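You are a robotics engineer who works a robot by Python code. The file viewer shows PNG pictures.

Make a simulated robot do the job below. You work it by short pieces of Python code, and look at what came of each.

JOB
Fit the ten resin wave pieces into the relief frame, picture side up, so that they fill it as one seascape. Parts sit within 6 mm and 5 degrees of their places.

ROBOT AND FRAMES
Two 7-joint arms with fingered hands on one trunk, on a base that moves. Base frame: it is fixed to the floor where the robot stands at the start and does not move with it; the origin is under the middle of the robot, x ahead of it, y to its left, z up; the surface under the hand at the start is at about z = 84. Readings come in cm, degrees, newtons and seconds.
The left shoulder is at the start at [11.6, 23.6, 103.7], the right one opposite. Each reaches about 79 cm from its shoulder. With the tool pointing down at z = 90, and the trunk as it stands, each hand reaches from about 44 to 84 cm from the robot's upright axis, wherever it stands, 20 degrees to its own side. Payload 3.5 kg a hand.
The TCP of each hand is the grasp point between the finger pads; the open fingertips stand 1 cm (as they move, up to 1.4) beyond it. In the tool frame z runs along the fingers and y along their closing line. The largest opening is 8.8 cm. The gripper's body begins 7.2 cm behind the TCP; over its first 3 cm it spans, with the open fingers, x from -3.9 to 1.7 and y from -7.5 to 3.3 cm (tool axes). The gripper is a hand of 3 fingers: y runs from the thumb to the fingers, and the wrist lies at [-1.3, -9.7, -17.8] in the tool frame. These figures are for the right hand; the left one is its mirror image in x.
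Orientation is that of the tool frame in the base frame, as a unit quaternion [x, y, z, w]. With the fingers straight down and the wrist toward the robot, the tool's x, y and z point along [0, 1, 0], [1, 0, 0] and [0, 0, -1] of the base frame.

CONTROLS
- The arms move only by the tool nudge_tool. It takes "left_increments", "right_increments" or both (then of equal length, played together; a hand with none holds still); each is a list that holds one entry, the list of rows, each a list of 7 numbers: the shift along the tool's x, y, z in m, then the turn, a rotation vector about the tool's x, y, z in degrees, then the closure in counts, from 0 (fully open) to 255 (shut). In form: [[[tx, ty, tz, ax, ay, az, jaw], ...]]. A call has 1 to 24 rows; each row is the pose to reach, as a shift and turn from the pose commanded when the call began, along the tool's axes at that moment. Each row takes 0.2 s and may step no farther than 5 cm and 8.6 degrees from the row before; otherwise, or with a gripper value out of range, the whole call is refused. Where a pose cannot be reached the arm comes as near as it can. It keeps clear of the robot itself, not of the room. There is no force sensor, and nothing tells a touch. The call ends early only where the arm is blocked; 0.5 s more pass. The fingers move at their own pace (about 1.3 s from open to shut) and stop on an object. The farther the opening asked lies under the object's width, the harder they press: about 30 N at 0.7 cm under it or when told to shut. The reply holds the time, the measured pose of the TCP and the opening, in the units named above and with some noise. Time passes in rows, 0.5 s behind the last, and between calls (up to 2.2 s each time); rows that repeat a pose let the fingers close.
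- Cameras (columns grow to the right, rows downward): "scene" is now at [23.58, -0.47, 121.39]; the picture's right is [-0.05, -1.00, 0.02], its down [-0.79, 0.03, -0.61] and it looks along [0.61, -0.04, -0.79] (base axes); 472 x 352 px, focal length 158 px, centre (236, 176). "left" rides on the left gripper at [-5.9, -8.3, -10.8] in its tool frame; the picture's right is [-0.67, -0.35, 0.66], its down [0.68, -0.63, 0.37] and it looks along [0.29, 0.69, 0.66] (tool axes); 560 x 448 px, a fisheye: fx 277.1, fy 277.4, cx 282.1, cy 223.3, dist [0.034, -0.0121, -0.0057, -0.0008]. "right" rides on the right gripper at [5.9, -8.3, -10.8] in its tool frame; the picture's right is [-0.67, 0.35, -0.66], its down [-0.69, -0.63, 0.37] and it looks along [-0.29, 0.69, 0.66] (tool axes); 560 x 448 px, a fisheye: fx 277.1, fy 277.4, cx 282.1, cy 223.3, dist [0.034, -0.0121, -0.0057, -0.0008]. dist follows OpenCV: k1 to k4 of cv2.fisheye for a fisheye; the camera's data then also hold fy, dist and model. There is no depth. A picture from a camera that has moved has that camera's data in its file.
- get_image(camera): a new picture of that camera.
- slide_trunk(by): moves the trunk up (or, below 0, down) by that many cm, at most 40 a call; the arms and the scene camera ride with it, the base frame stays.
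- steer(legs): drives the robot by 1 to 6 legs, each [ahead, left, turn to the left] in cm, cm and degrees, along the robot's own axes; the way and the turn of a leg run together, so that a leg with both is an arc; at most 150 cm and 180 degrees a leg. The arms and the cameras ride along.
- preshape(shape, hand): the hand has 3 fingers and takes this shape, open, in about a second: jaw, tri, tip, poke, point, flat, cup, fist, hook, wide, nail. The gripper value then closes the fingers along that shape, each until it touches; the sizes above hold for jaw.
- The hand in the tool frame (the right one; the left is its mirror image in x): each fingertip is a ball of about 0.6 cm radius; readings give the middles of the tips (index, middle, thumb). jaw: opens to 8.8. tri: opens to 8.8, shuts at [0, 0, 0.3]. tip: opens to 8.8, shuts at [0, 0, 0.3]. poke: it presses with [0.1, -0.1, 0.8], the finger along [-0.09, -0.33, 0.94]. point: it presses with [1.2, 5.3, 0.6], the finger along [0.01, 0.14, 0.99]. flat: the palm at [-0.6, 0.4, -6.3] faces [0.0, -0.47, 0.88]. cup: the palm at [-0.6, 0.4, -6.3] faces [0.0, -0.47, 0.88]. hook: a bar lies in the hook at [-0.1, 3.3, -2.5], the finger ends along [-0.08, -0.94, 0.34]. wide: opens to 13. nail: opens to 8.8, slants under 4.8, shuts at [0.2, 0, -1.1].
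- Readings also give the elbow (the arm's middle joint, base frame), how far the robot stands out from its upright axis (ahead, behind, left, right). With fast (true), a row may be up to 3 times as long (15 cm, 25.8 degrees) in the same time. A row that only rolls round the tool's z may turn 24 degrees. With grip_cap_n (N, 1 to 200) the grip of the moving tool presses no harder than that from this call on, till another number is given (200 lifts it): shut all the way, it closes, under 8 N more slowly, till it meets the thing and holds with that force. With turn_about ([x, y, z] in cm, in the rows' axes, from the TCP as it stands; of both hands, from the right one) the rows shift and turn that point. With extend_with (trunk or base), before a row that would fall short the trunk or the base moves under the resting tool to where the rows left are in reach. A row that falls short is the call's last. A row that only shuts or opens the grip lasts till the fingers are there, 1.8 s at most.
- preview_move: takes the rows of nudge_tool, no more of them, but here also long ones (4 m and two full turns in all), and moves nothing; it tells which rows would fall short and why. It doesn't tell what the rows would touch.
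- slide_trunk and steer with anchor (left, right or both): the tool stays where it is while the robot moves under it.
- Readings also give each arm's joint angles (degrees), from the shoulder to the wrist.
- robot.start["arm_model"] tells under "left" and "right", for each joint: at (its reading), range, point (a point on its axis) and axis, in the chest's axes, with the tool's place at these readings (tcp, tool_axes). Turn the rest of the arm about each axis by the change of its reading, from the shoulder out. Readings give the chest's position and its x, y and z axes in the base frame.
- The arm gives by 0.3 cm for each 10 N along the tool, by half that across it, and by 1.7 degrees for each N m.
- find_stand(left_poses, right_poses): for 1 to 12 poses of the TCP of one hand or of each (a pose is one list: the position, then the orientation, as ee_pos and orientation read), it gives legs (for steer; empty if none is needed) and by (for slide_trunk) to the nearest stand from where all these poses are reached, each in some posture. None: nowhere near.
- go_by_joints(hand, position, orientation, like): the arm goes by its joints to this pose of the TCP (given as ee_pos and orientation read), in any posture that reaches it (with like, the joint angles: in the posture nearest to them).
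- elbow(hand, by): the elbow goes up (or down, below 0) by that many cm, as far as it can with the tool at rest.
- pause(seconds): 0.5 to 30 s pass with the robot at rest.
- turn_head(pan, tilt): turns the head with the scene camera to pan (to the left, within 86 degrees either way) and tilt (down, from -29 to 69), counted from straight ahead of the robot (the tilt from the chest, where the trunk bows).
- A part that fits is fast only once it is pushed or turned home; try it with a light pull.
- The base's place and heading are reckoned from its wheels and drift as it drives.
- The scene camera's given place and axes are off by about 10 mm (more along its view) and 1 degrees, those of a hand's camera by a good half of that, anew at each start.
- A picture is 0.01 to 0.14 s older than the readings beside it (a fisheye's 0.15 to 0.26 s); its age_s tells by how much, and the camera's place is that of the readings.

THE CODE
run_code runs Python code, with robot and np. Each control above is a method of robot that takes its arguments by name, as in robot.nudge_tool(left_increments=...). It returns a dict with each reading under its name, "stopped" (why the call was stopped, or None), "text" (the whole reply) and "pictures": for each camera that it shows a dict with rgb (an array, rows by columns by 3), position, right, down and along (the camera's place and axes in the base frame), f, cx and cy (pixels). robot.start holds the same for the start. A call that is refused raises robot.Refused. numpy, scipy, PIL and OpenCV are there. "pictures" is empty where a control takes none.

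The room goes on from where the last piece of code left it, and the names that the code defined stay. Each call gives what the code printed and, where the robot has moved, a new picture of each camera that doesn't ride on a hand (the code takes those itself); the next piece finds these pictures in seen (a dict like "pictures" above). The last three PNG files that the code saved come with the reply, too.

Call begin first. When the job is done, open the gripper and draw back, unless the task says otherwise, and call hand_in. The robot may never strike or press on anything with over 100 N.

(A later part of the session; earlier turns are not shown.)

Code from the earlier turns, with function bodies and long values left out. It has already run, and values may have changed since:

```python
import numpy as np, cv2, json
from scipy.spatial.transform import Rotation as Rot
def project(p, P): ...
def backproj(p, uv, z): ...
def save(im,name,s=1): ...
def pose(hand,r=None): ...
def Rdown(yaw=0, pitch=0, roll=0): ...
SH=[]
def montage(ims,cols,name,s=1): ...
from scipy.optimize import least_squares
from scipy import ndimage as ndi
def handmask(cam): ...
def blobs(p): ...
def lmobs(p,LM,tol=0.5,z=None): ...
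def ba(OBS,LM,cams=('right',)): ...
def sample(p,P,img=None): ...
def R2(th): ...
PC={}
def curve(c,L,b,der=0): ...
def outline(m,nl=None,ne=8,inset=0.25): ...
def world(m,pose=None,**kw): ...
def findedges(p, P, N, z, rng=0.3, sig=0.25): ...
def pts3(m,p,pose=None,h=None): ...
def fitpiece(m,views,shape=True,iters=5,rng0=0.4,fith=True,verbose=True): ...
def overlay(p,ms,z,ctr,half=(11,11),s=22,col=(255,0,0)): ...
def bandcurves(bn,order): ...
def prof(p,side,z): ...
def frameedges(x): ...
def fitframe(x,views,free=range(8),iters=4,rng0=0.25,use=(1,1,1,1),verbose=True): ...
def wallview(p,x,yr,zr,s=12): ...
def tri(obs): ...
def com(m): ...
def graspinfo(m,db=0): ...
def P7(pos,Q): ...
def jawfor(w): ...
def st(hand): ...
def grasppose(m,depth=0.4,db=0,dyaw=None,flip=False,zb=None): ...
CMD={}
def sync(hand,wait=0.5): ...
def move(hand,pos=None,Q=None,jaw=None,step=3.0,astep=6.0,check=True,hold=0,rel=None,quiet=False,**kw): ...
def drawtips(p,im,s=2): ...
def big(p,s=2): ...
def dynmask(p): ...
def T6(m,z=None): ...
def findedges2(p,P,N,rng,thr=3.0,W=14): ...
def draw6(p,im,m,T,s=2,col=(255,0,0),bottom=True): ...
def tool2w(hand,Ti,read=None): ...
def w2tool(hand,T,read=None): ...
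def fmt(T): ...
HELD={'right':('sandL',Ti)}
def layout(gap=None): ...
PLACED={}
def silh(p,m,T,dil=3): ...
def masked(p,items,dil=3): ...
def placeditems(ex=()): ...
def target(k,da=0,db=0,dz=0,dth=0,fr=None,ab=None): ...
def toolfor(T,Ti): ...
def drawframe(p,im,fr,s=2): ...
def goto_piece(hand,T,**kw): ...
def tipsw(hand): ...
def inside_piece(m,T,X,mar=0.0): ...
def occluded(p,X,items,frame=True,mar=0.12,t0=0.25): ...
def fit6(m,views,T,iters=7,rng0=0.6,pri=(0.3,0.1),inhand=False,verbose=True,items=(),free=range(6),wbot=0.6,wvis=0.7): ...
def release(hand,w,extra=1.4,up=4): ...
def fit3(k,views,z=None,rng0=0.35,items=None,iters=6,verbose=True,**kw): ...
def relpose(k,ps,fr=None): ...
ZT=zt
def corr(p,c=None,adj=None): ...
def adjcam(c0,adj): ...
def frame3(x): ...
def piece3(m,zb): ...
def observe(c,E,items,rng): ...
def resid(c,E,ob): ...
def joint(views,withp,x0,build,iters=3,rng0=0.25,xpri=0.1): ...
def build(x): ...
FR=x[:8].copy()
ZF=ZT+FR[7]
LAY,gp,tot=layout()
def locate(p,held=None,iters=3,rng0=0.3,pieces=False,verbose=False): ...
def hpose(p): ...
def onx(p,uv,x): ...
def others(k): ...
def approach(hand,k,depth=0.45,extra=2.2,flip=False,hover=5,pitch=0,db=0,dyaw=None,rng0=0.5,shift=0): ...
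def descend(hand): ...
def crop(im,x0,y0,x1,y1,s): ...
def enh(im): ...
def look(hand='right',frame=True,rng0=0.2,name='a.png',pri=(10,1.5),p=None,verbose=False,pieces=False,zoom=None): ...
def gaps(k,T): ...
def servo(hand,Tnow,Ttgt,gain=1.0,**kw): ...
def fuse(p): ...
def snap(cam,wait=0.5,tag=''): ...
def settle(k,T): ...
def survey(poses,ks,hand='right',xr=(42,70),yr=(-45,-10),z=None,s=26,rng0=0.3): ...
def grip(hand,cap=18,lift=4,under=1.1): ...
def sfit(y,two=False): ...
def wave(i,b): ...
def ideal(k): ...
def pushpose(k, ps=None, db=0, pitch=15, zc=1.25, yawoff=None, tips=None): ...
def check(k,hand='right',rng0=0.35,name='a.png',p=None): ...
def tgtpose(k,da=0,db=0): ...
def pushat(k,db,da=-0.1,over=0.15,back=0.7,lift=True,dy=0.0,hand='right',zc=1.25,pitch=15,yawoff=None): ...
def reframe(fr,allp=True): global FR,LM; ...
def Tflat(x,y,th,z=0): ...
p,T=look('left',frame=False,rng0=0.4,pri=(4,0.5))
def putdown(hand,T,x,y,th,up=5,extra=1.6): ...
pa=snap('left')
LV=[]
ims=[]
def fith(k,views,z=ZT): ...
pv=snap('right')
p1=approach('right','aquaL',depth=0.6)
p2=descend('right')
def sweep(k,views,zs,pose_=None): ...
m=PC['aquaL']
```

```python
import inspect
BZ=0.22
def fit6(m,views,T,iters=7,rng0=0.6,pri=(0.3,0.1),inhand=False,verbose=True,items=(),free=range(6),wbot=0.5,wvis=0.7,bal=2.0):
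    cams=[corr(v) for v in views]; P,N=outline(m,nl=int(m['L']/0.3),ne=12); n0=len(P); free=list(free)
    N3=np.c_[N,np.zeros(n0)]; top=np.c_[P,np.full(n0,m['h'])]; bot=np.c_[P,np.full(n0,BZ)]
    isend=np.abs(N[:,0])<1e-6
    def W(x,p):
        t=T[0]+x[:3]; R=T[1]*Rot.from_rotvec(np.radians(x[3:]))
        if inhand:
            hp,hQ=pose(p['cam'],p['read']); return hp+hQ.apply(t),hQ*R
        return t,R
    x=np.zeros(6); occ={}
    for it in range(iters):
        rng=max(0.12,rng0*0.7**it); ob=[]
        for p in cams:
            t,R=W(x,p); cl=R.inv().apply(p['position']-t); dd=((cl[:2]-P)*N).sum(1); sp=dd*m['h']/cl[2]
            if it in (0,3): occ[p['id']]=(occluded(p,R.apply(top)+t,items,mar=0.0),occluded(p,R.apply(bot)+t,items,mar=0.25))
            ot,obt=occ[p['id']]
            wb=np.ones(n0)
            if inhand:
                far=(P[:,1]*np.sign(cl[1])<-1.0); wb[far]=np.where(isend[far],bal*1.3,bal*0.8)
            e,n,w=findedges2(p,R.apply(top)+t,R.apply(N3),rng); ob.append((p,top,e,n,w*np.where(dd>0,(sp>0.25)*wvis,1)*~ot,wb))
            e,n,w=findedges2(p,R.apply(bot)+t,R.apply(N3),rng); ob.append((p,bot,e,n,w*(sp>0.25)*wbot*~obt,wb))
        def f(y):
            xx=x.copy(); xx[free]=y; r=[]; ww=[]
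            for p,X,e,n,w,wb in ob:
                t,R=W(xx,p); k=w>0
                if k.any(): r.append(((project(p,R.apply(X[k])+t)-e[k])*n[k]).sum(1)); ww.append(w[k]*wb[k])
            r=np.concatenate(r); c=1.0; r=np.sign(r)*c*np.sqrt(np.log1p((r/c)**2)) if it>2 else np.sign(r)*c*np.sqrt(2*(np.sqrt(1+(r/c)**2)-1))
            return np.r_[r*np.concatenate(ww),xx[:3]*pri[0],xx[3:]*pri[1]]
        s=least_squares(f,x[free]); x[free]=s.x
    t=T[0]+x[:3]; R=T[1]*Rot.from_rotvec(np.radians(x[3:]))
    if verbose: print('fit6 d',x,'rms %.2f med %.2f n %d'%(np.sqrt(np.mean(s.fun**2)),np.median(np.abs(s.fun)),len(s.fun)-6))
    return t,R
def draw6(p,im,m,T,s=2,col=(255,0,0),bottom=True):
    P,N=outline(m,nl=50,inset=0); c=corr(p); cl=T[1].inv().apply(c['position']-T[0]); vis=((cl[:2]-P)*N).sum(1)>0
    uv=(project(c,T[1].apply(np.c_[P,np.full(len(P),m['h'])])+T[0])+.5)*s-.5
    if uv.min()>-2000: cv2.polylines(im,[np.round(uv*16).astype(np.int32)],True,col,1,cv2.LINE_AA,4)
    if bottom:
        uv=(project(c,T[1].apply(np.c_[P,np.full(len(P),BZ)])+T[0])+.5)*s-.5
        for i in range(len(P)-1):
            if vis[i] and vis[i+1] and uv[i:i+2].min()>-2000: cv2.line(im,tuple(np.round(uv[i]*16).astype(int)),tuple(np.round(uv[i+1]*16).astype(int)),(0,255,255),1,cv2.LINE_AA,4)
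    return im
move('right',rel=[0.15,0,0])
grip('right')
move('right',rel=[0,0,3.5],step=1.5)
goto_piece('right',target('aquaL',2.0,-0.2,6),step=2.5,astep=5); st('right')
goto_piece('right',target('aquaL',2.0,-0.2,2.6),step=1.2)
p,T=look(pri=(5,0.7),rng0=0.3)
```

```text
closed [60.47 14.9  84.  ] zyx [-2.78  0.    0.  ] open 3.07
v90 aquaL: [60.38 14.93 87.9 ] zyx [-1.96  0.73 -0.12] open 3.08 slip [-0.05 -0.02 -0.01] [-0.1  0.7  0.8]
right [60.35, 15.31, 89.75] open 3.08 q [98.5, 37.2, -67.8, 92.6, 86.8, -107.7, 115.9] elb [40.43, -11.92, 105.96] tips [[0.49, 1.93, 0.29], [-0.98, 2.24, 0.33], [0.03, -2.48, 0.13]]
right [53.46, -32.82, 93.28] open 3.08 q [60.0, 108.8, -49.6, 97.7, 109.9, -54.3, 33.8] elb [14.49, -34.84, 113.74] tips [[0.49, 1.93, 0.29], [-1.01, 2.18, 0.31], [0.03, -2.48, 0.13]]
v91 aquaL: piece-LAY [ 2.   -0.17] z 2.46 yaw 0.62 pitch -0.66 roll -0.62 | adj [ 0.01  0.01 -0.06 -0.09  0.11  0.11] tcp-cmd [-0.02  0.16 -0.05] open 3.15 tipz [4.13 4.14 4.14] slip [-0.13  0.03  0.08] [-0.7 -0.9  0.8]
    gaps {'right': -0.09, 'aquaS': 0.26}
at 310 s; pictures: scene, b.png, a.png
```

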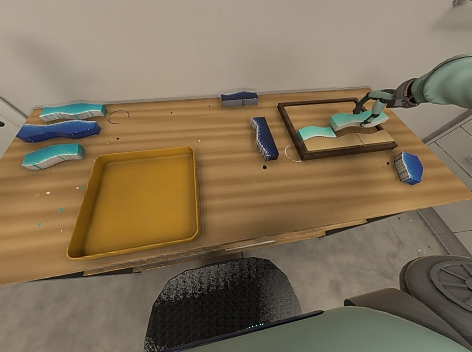

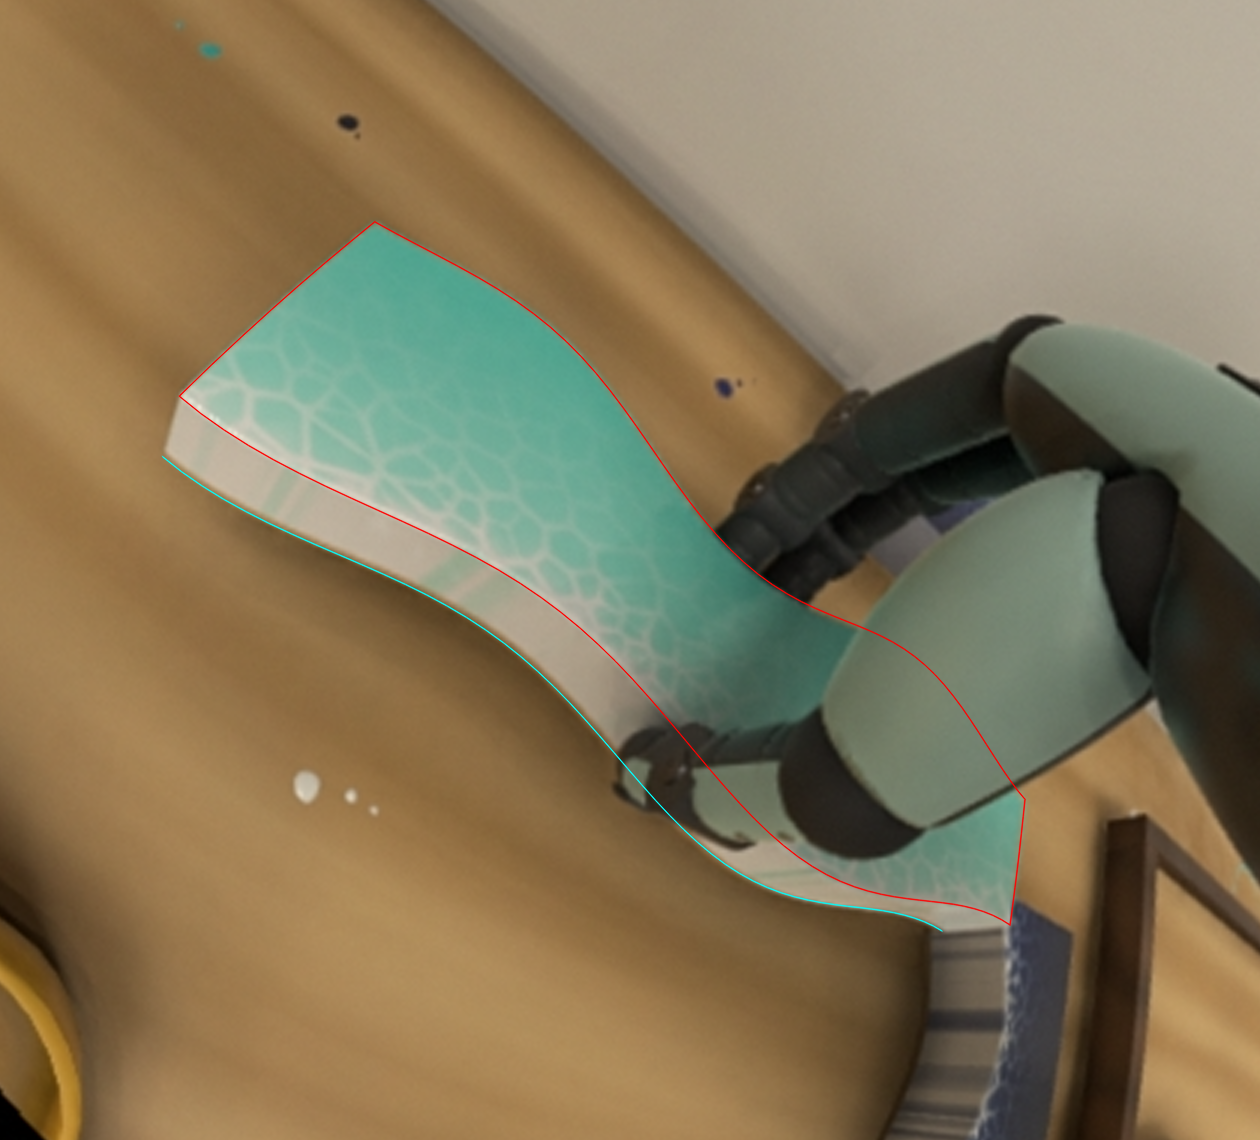

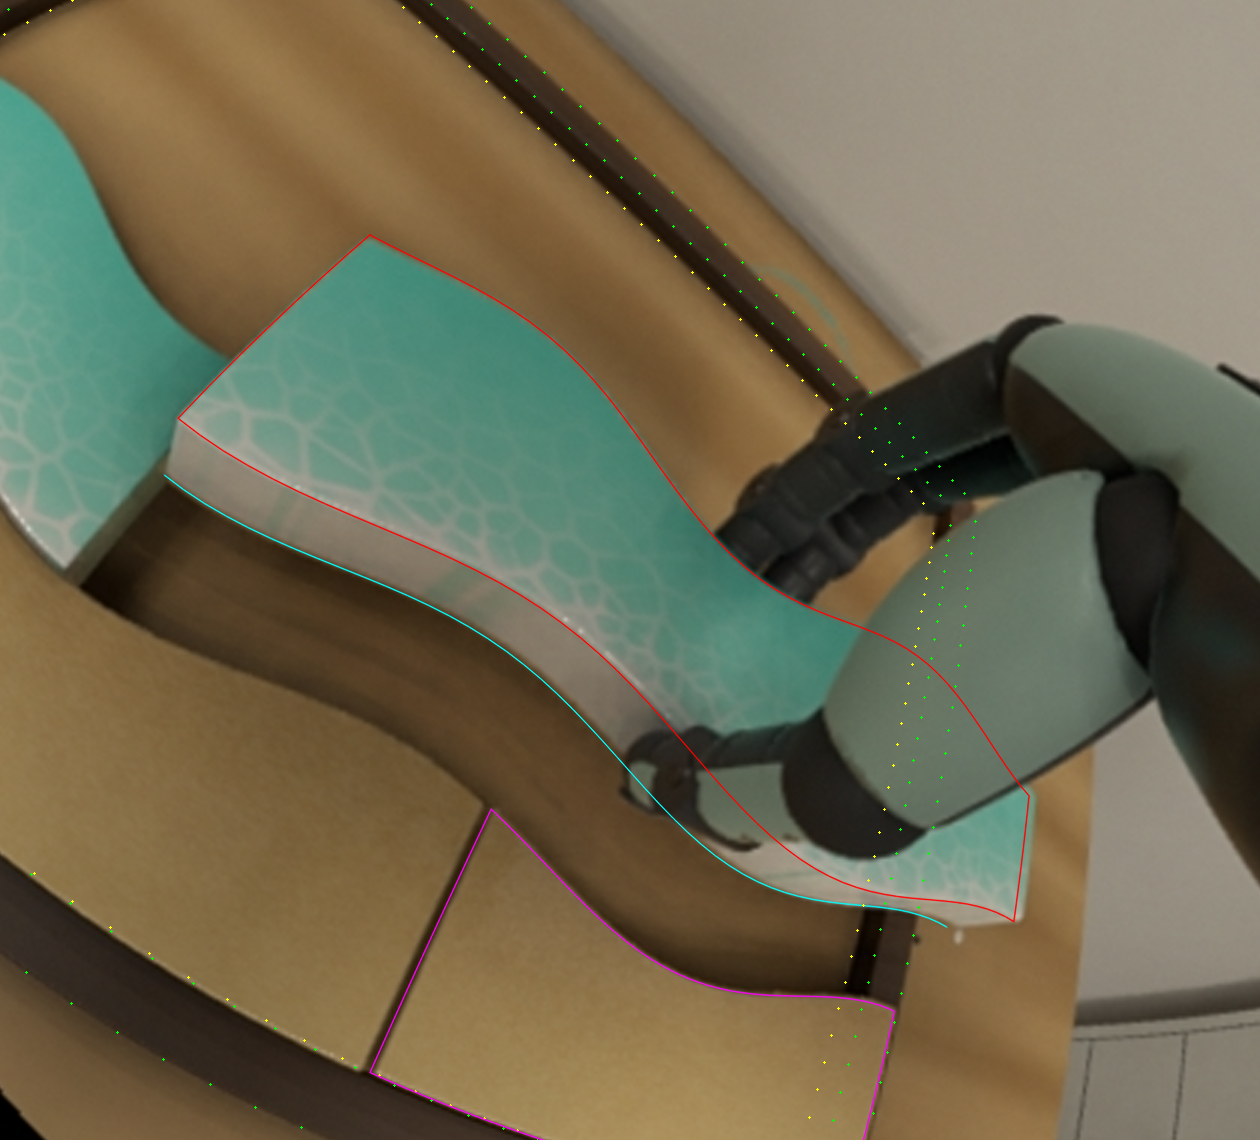

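```python
def look(hand='right',frame=True,rng0=0.5,name='a.png',pri=(4,0.4),p=None,verbose=False,pieces=False,iters=8):
    k,Ti=HELD[hand]; p=p or snap(hand); m=PC[k]; p.pop('adj',None)
    if pri: Ti=fit6(m,[p],Ti,inhand=True,rng0=rng0,verbose=verbose,pri=pri,items=placeditems(),iters=iters)
    dT=Ti[0]-HELD[hand][1][0]; dA=np.degrees((HELD[hand][1][1].inv()*Ti[1]).as_rotvec())
    HELD[hand]=(k,Ti); T=tool2w(hand,Ti,p['read'])
    if frame:
        a=locate(p,(m,T),pieces=pieces); hp,hQ=hpose(p); T=(hp+hQ.apply(Ti[0]),hQ*Ti[1])
    im=draw6(p,big(p,3),m,T,3)
    if frame:
        drawframe(p,im,FR,3)
        for j in PLACED:
            P,_=world(PC[j],nl=60,inset=0,ne=16)
            for uv in (project(corr(p),np.c_[P,np.full(len(P),ZF+PC[j]['h'])])+.5)*3-.5:
                if uv[0]>0: cv2.circle(im,(int(round(uv[0])),int(round(uv[1]))),1,(255,0,255),-1)
        ab=R2(-FR[2])@(T[0][:2]-FR[:2]); e=T[1].as_euler('ZYX',degrees=True)
        tz=hp+hQ.apply(p['read'][hand+'_fingertips'])
        print(f'v{p["id"]} {k}: piece-LAY',np.round(ab-LAY[k],2),'z %.2f'%(T[0][2]-ZF),'yaw %.2f pitch %.2f roll %.2f'%(e[0]-FR[2],e[1],e[2]),'| adj',np.round(a,2),'tcp-cmd',np.round(hp-CMD[hand][0],2),'open',p['read'][hand+'_opening'],'tipz',np.round(tz[:,2]-ZF,2),'slip',np.round(dT,2),np.round(dA,1))
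        print('    gaps',gaps(k,T))
    else: print(f'v{p["id"]} {k}:',fmt(T),'open',p['read'][hand+'_opening'],'slip',np.round(dT,2),np.round(dA,1))
    if name: save(crop(im,40,60,460,440,3) if hand=='right' else crop(im,110,60,530,440,3),name)
    return p,T
p,T=look(p=SH[91],rng0=0.9,verbose=True)
```

```text
fit6 d [-0.022 -0.027 -0.08  -0.849  0.066 -0.256] rms 0.32 med 0.22 n 151
v91 aquaL: piece-LAY [ 1.97 -0.19] z 2.54 yaw 0.36 pitch -0.60 roll -1.47 | adj [ 0.01  0.01 -0.06 -0.09  0.11  0.11] tcp-cmd [-0.02  0.16 -0.05] open 3.15 tipz [4.13 4.14 4.14] slip [-0.02 -0.03 -0.08] [-0.8  0.1 -0.3]
    gaps {'right': -0.11, 'aquaS': 0.28}
at 310 s; pictures: a.png
```

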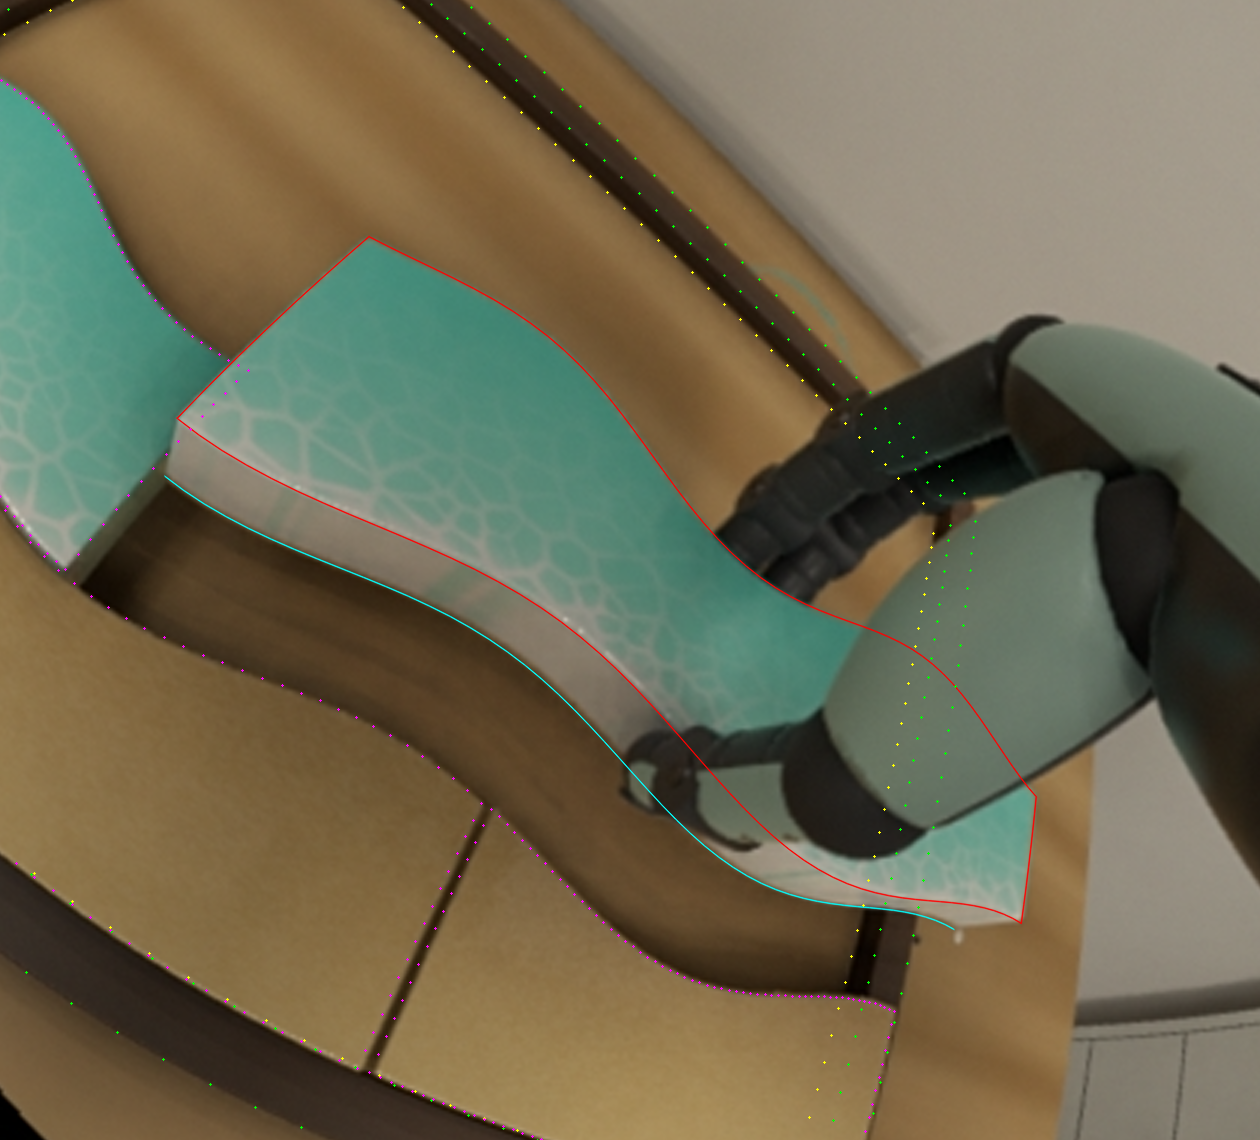

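```python
servo('right',T,target('aquaL',2.0,-0.17,1.15),step=0.6)
p,T=look(name=None)
servo('right',T,target('aquaL',2.0,0.02,1.05),step=0.2)
p,T=look()
```

```text
v92 aquaL: piece-LAY [ 2.   -0.13] z 1.05 yaw -0.79 pitch -0.40 roll 0.00 | adj [-0.04  0.07 -0.02 -0.01 -0.03  0.13] tcp-cmd [-0.04  0.15 -0.15] open 3.15 tipz [2.65 2.62 2.69] slip [0.05 0.01 0.01] [-0.  -0.1 -1.2]
    gaps {'right': -0.07, 'aquaS': 0.19}
v93 aquaL: piece-LAY [ 2.02 -0.  ] z 1.08 yaw -0.32 pitch 0.07 roll 0.04 | adj [ 0.06  0.04 -0.06 -0.07 -0.04  0.14] tcp-cmd [-0.02  0.13 -0.11] open 3.15 tipz [2.67 2.64 2.75] slip [0. 0. 0.] [-0.  -0.1 -0. ]
    gaps {'right': 0.08, 'aquaS': 0.08}
at 313 s; pictures: scene, a.png
```

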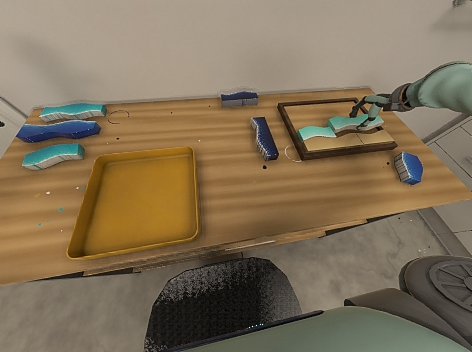

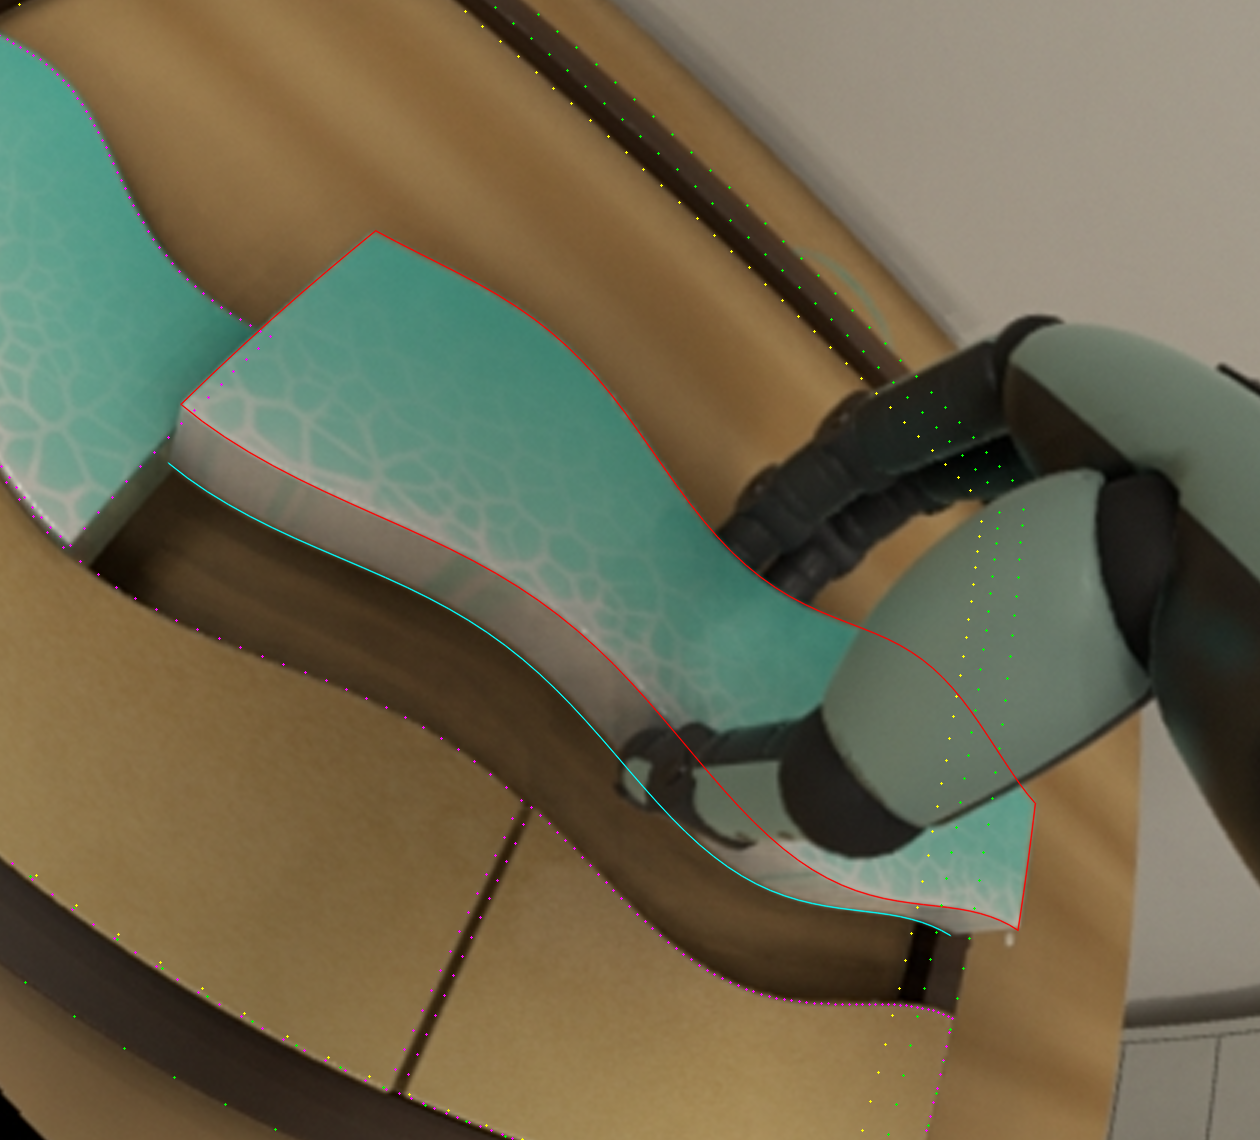

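```python
servo('right',T,target('aquaL',2.0,0.02,0.1),step=0.2)
p,T=look()
```

```text
v94 aquaL: piece-LAY [1.91 0.  ] z 0.06 yaw -1.55 pitch 0.07 roll 0.10 | adj [ 0.02  0.01 -0.09 -0.12  0.06  0.06] tcp-cmd [-0.09  0.12 -0.15] open 3.16 tipz [1.64 1.65 1.78] slip [-0.01 -0.02 -0.01] [ 0.  -0.1 -1.7]
    gaps {'right': 0.05, 'aquaS': 0.02}
at 315 s; pictures: scene, a.png
```

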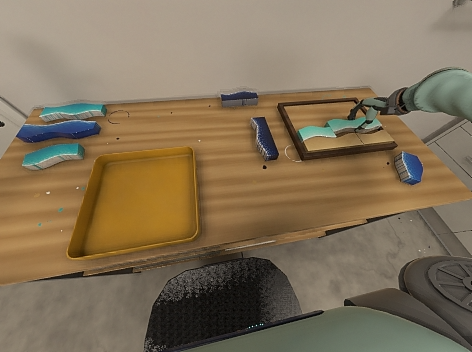

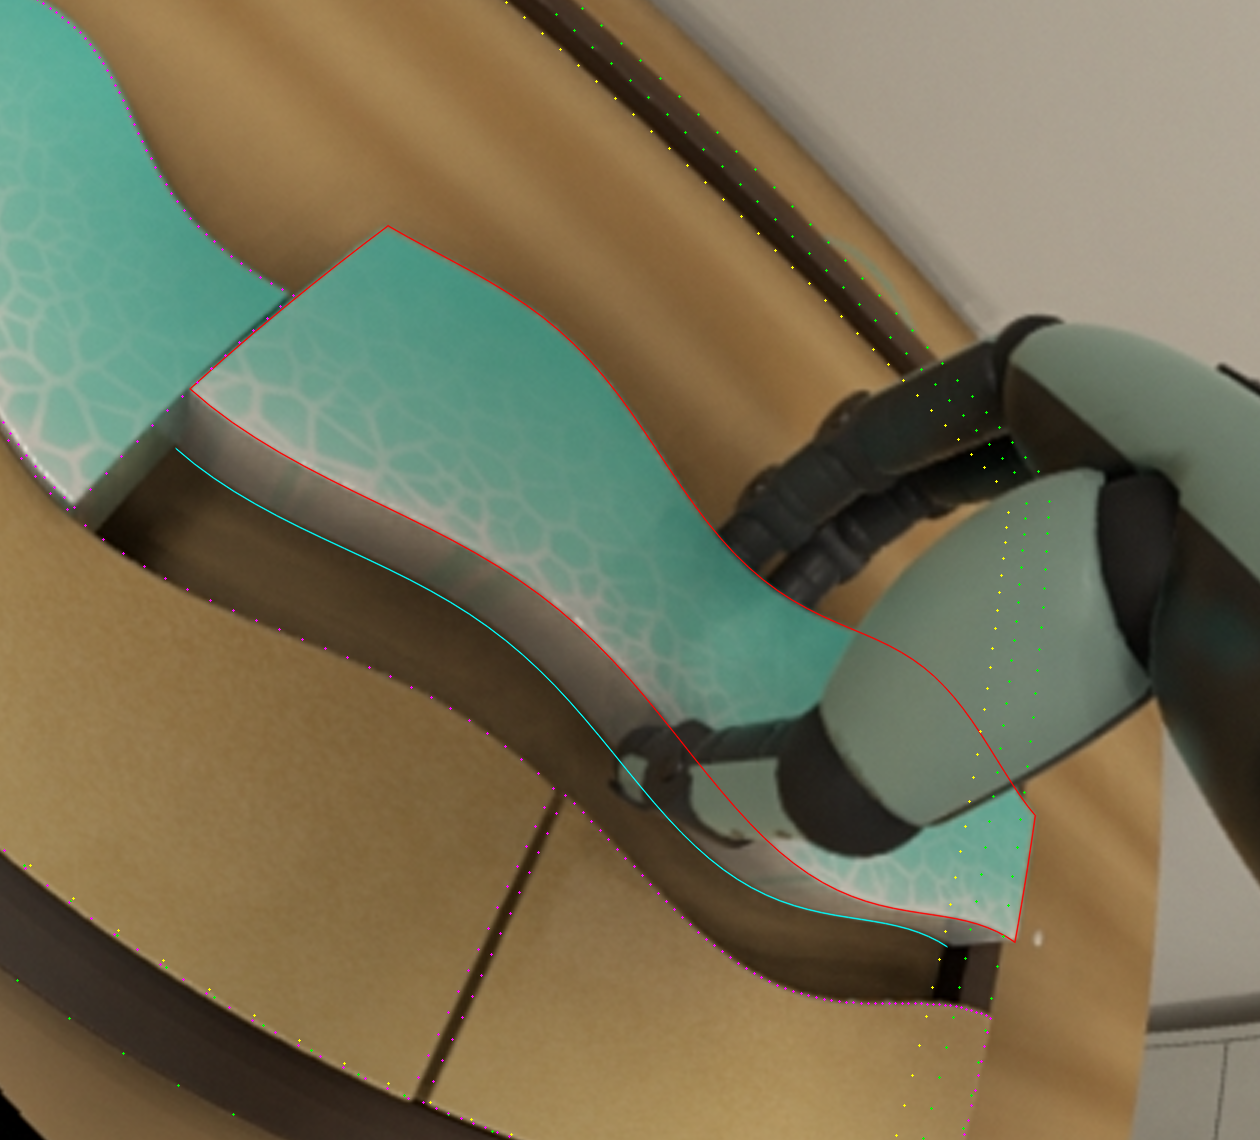

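```python
move('right',rel=[0,0,-0.08],step=0.15)
release('right',3.85,extra=0.9,up=3); settle('aquaL',T)
pos,Q=pushpose('aquaL'); move('right',pos+[0.8,0,2.8],Q,jaw=0,hold=2,step=1.5)
p=check('aquaL',rng0=0.5,name=None)
pos,Q=pushpose('aquaL'); d=relpose('aquaL',PC['aquaL']['pose'])[0]
move('right',pos+[0.7,0,0],Q,step=1.0)
move('right',pos+[-(d-0.6),0,0],Q,step=0.3)
PC['aquaL']['pose'][0]-=d-0.6
p=check('aquaL',rng0=0.6); st('right')
```

```text
v95 aquaL rel [ 1.88  -0.012 -1.717] {'right': 0.03, 'aquaS': 0.03} tipz [4.15 3.98 6.75] tcp-cmd [0.02 0.16 0.04]
v96 aquaL rel [ 0.603 -0.129 -0.184] {'right': -0.05, 'sandL': 0.66, 'sandS': 0.65, 'aquaS': 0.22} tipz [1.38 1.22 3.99] tcp-cmd [-0.08  0.03  0.08]
right [49.54, -32.74, 88.26] open 8.5 q [57.4, 104.8, -49.9, 93.9, 120.9, -68.5, 24.6] elb [15.81, -35.53, 112.02] tips [[0.45, 4.93, 0.21], [-1.03, 4.99, 0.36], [0.02, -4.98, 0.15]]
at 323 s; pictures: scene, a.png
```

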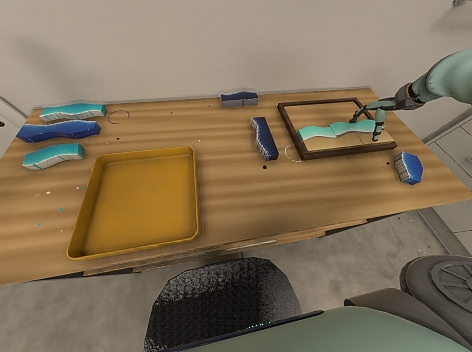

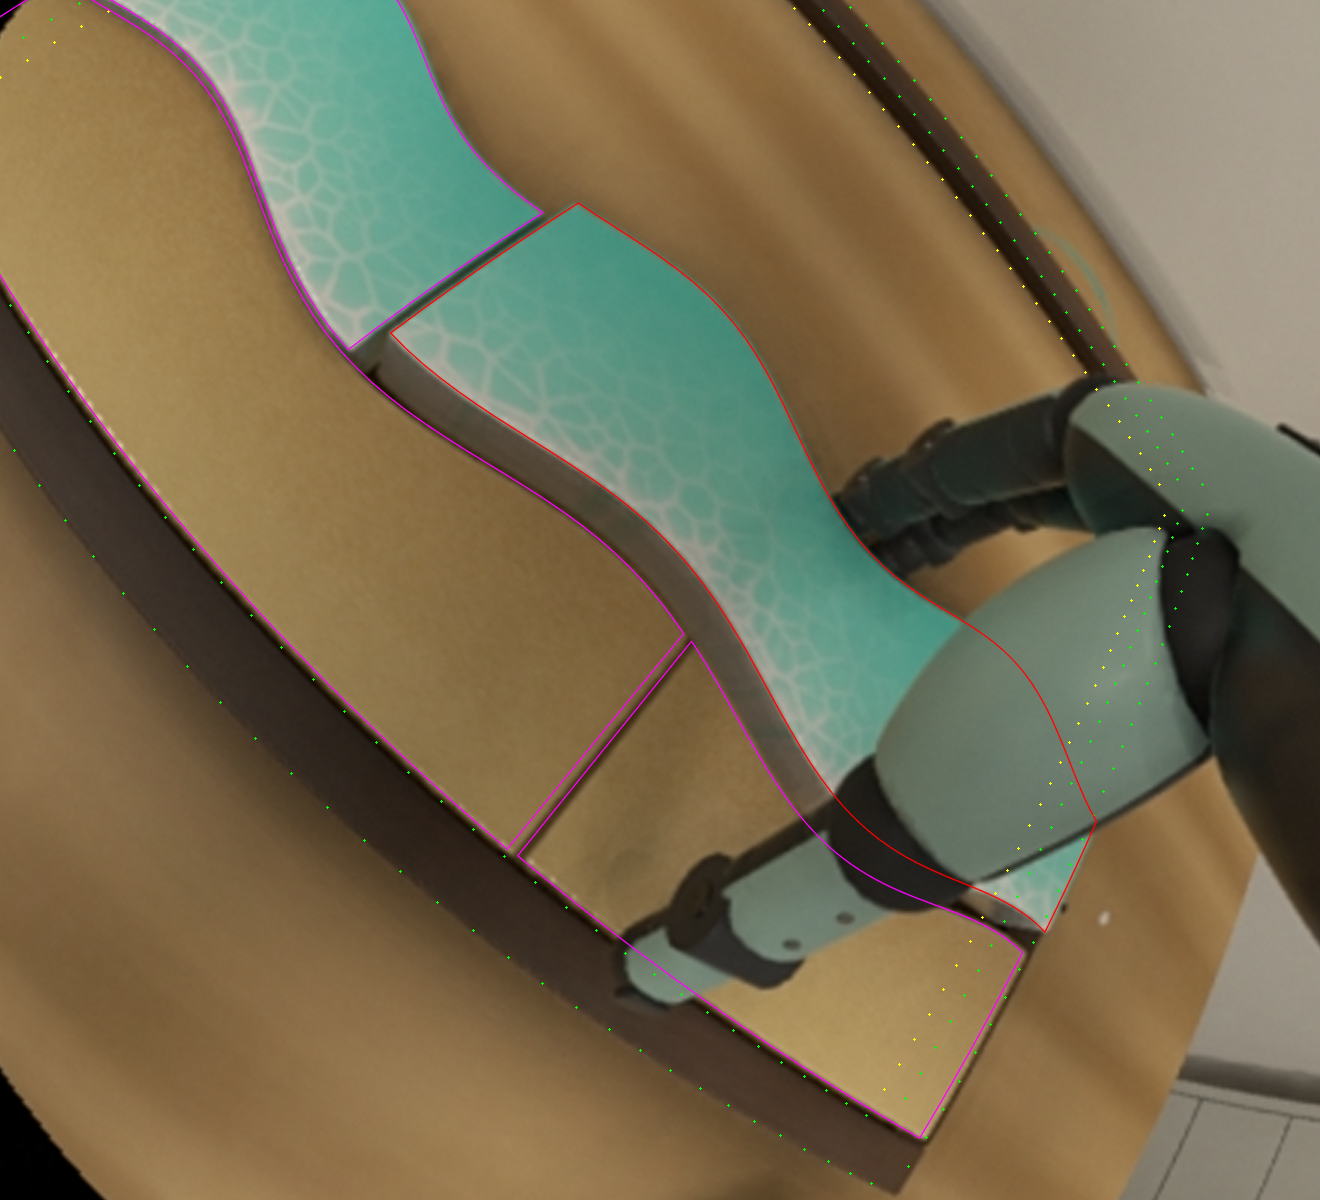

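```python
move('right',rel=[-0.85,0.05,0],step=0.15)
PC['aquaL']['pose']=tgtpose('aquaL',-0.1,-0.05)
p=check('aquaL',rng0=0.3,name=None)
move('right',rel=[1.0,0,0],step=0.5); move('right',rel=[0,0,5],step=1.5)
vs=survey([([54,-43,96],(0,15)),([52,-32,99],(0,18)),([54,-24,96],(0,15))],['sandL','sandS','aquaS','aquaL'])
print([np.round(p['adj'],2) for p in vs])
```

```text
v97 aquaL rel [-0.205 -0.056 -0.225] {'right': 0.02, 'sandL': -0.09, 'sandS': -0.16, 'aquaS': 0.14} tipz [1.37 1.26 3.97] tcp-cmd [-0.15  0.13  0.06]
move err [-0.16  0.08 -0.25] 0.23
sandL rel [-0.048  0.052 -0.153] {'near': 0.03, 'left': 0.03, 'sandS': 0.19, 'aquaS': 0.01, 'aquaL': -0.06}
sandS rel [-0.047 -0.044  0.162] {'near': 0.04, 'right': 0.04, 'sandL': 0.17, 'aquaL': -0.12}
aquaS rel [-0.088  0.05   0.044] {'left': 0.04, 'sandL': 0.02, 'aquaL': 0.18}
aquaL rel [-0.085 -0.022 -0.011] {'right': 0.06, 'sandL': 0.05, 'sandS': 0.03, 'aquaS': 0.16}
[array([-0.07,  0.04,  0.04,  0.02,  0.07,  0.06]), array([-0.  ,  0.06,  0.02,  0.05, -0.05,  0.01]), array([ 0.01,  0.05, -0.01, -0.03, -0.03,  0.06])]
at 333 s; pictures: scene, m1.png
```

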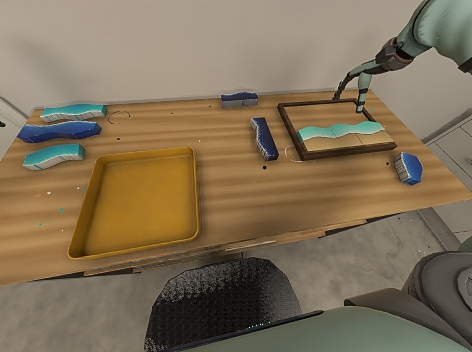

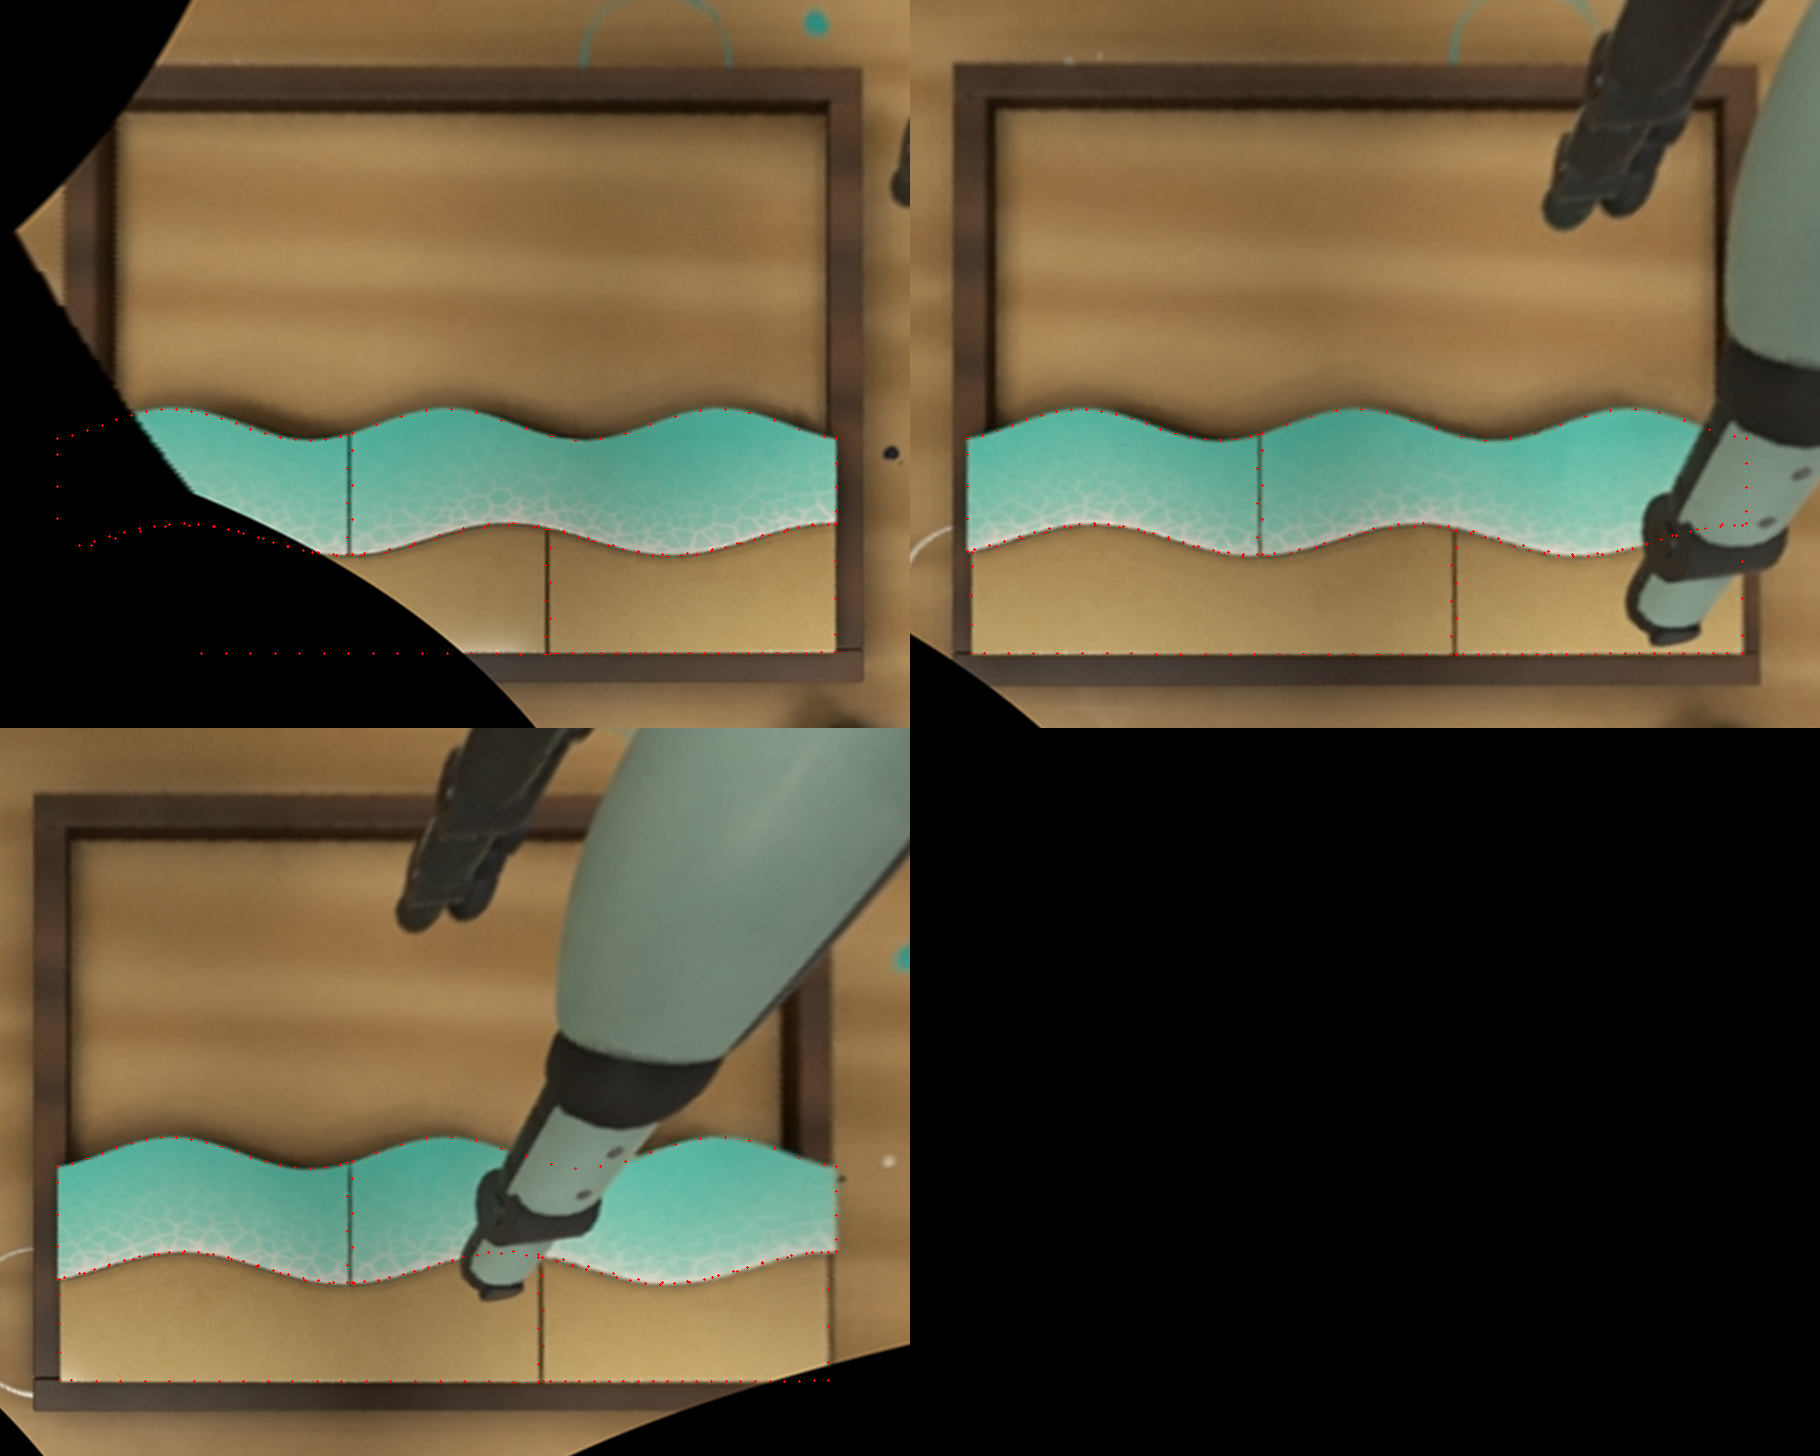

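```python
move('right',[52,-20,100],Rdown(0,0))
WVs=[]
for pos,a in (([62,56,104],(0,-10)),([62,44,104],(10,-10))):
    move('left',pos,Rdown(*a)); WVs.append(snap('left'))
ims=[]
for xw in (78.5,79.5,80.5):
    for p in WVs:
        im=wallview(corr(p),xw,(47,63),(110,126),25); cv2.putText(im,str(xw),(5,20),0,0.6,(255,0,0),2)
        for t in range(0,400,50): cv2.line(im,(t,0),(t,400),(255,255,0),1); cv2.line(im,(0,t),(400,t),(255,255,0),1)
        ims.append(im)
montage(ims,2,'a.png')
```

```text
at 338 s; pictures: scene, a.png
```

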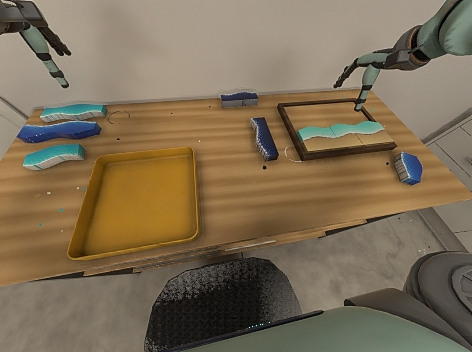

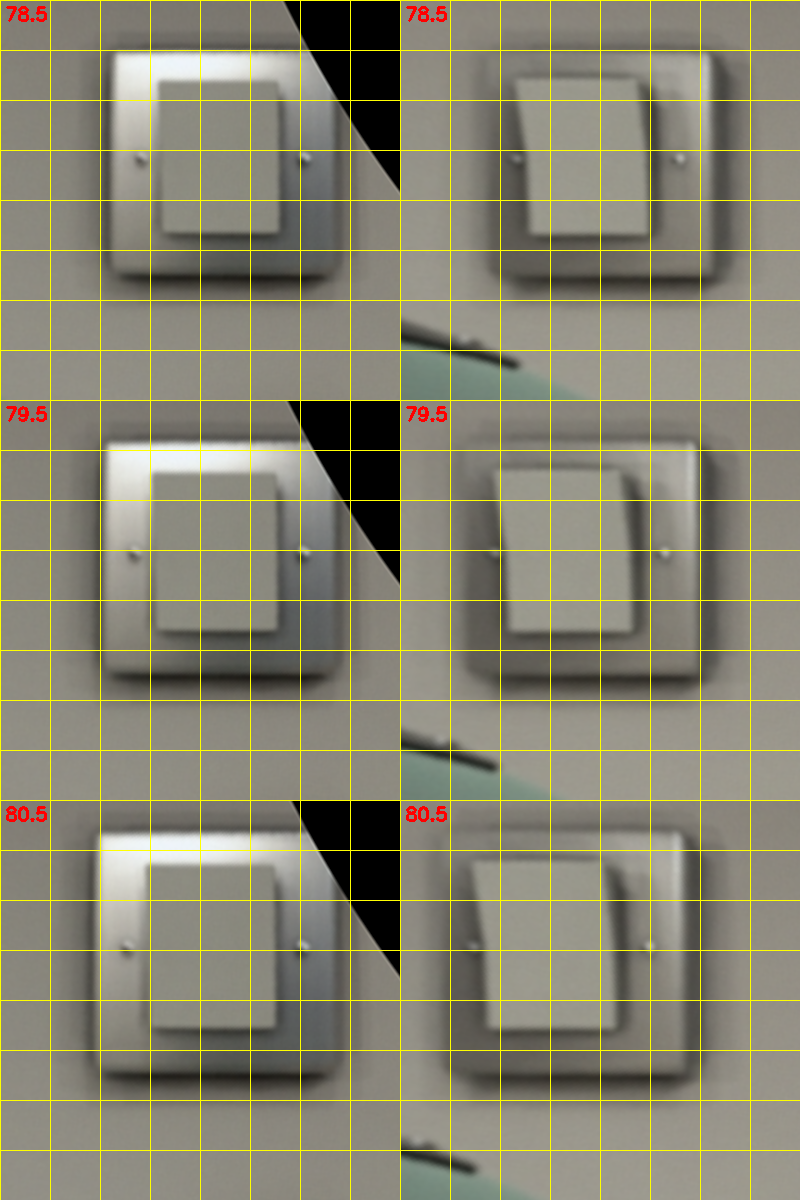

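```python
XW=77.5
move('left',[56,56,96],Rdown(15,0))
approach('left','tealS',depth=0.7,extra=2.0); descend('left'); grip('left',lift=4)
move('left',rel=[0,0,4],step=1.5)
goto_piece('left',Tflat(60,15,0,7),step=3,astep=4)
goto_piece('left',Tflat(60,15,0,1.0),step=1.5)
p,T=look('left',frame=False,name='b.png')
```

```text
move err [ 0.05  0.12 -0.29] 0.24
tealS pose [54.574 58.475 10.502] d [ 0.108 -0.037 -0.156]
move err [-0.11  0.27 -0.08] 0.17
refit d [-0.082  0.08   0.083] tcp err [-0.067 -0.057  0.1  ]
move err [-0.09  0.3  -0.08] 0.17
closed [54.5  58.62 84.  ] zyx [10.99  0.    0.  ] open 3.88
v106 tealS: [54.55 58.64 87.92] zyx [10.84 -0.95  0.36] open 3.88 slip [0.05 0.1  0.14] [ 0.4 -1.   0. ]
left [54.96, 58.7, 90.04] open 3.88 q [57.8, 94.9, -40.2, 109.7, 87.8, -78.9, 82.4] elb [19.83, 69.45, 108.7] tips [[-0.55, 2.49, 0.22], [0.91, 2.71, 0.39], [-0.06, -2.8, 0.3]]
v107 tealS: [60.02 15.24 84.8 ] zyx [ 0.68 -0.02  0.78] open 3.88 slip [0.1  0.07 0.07] [ 0.8 -0.1  0.8]
at 356 s; pictures: scene, a.png, b.png
```

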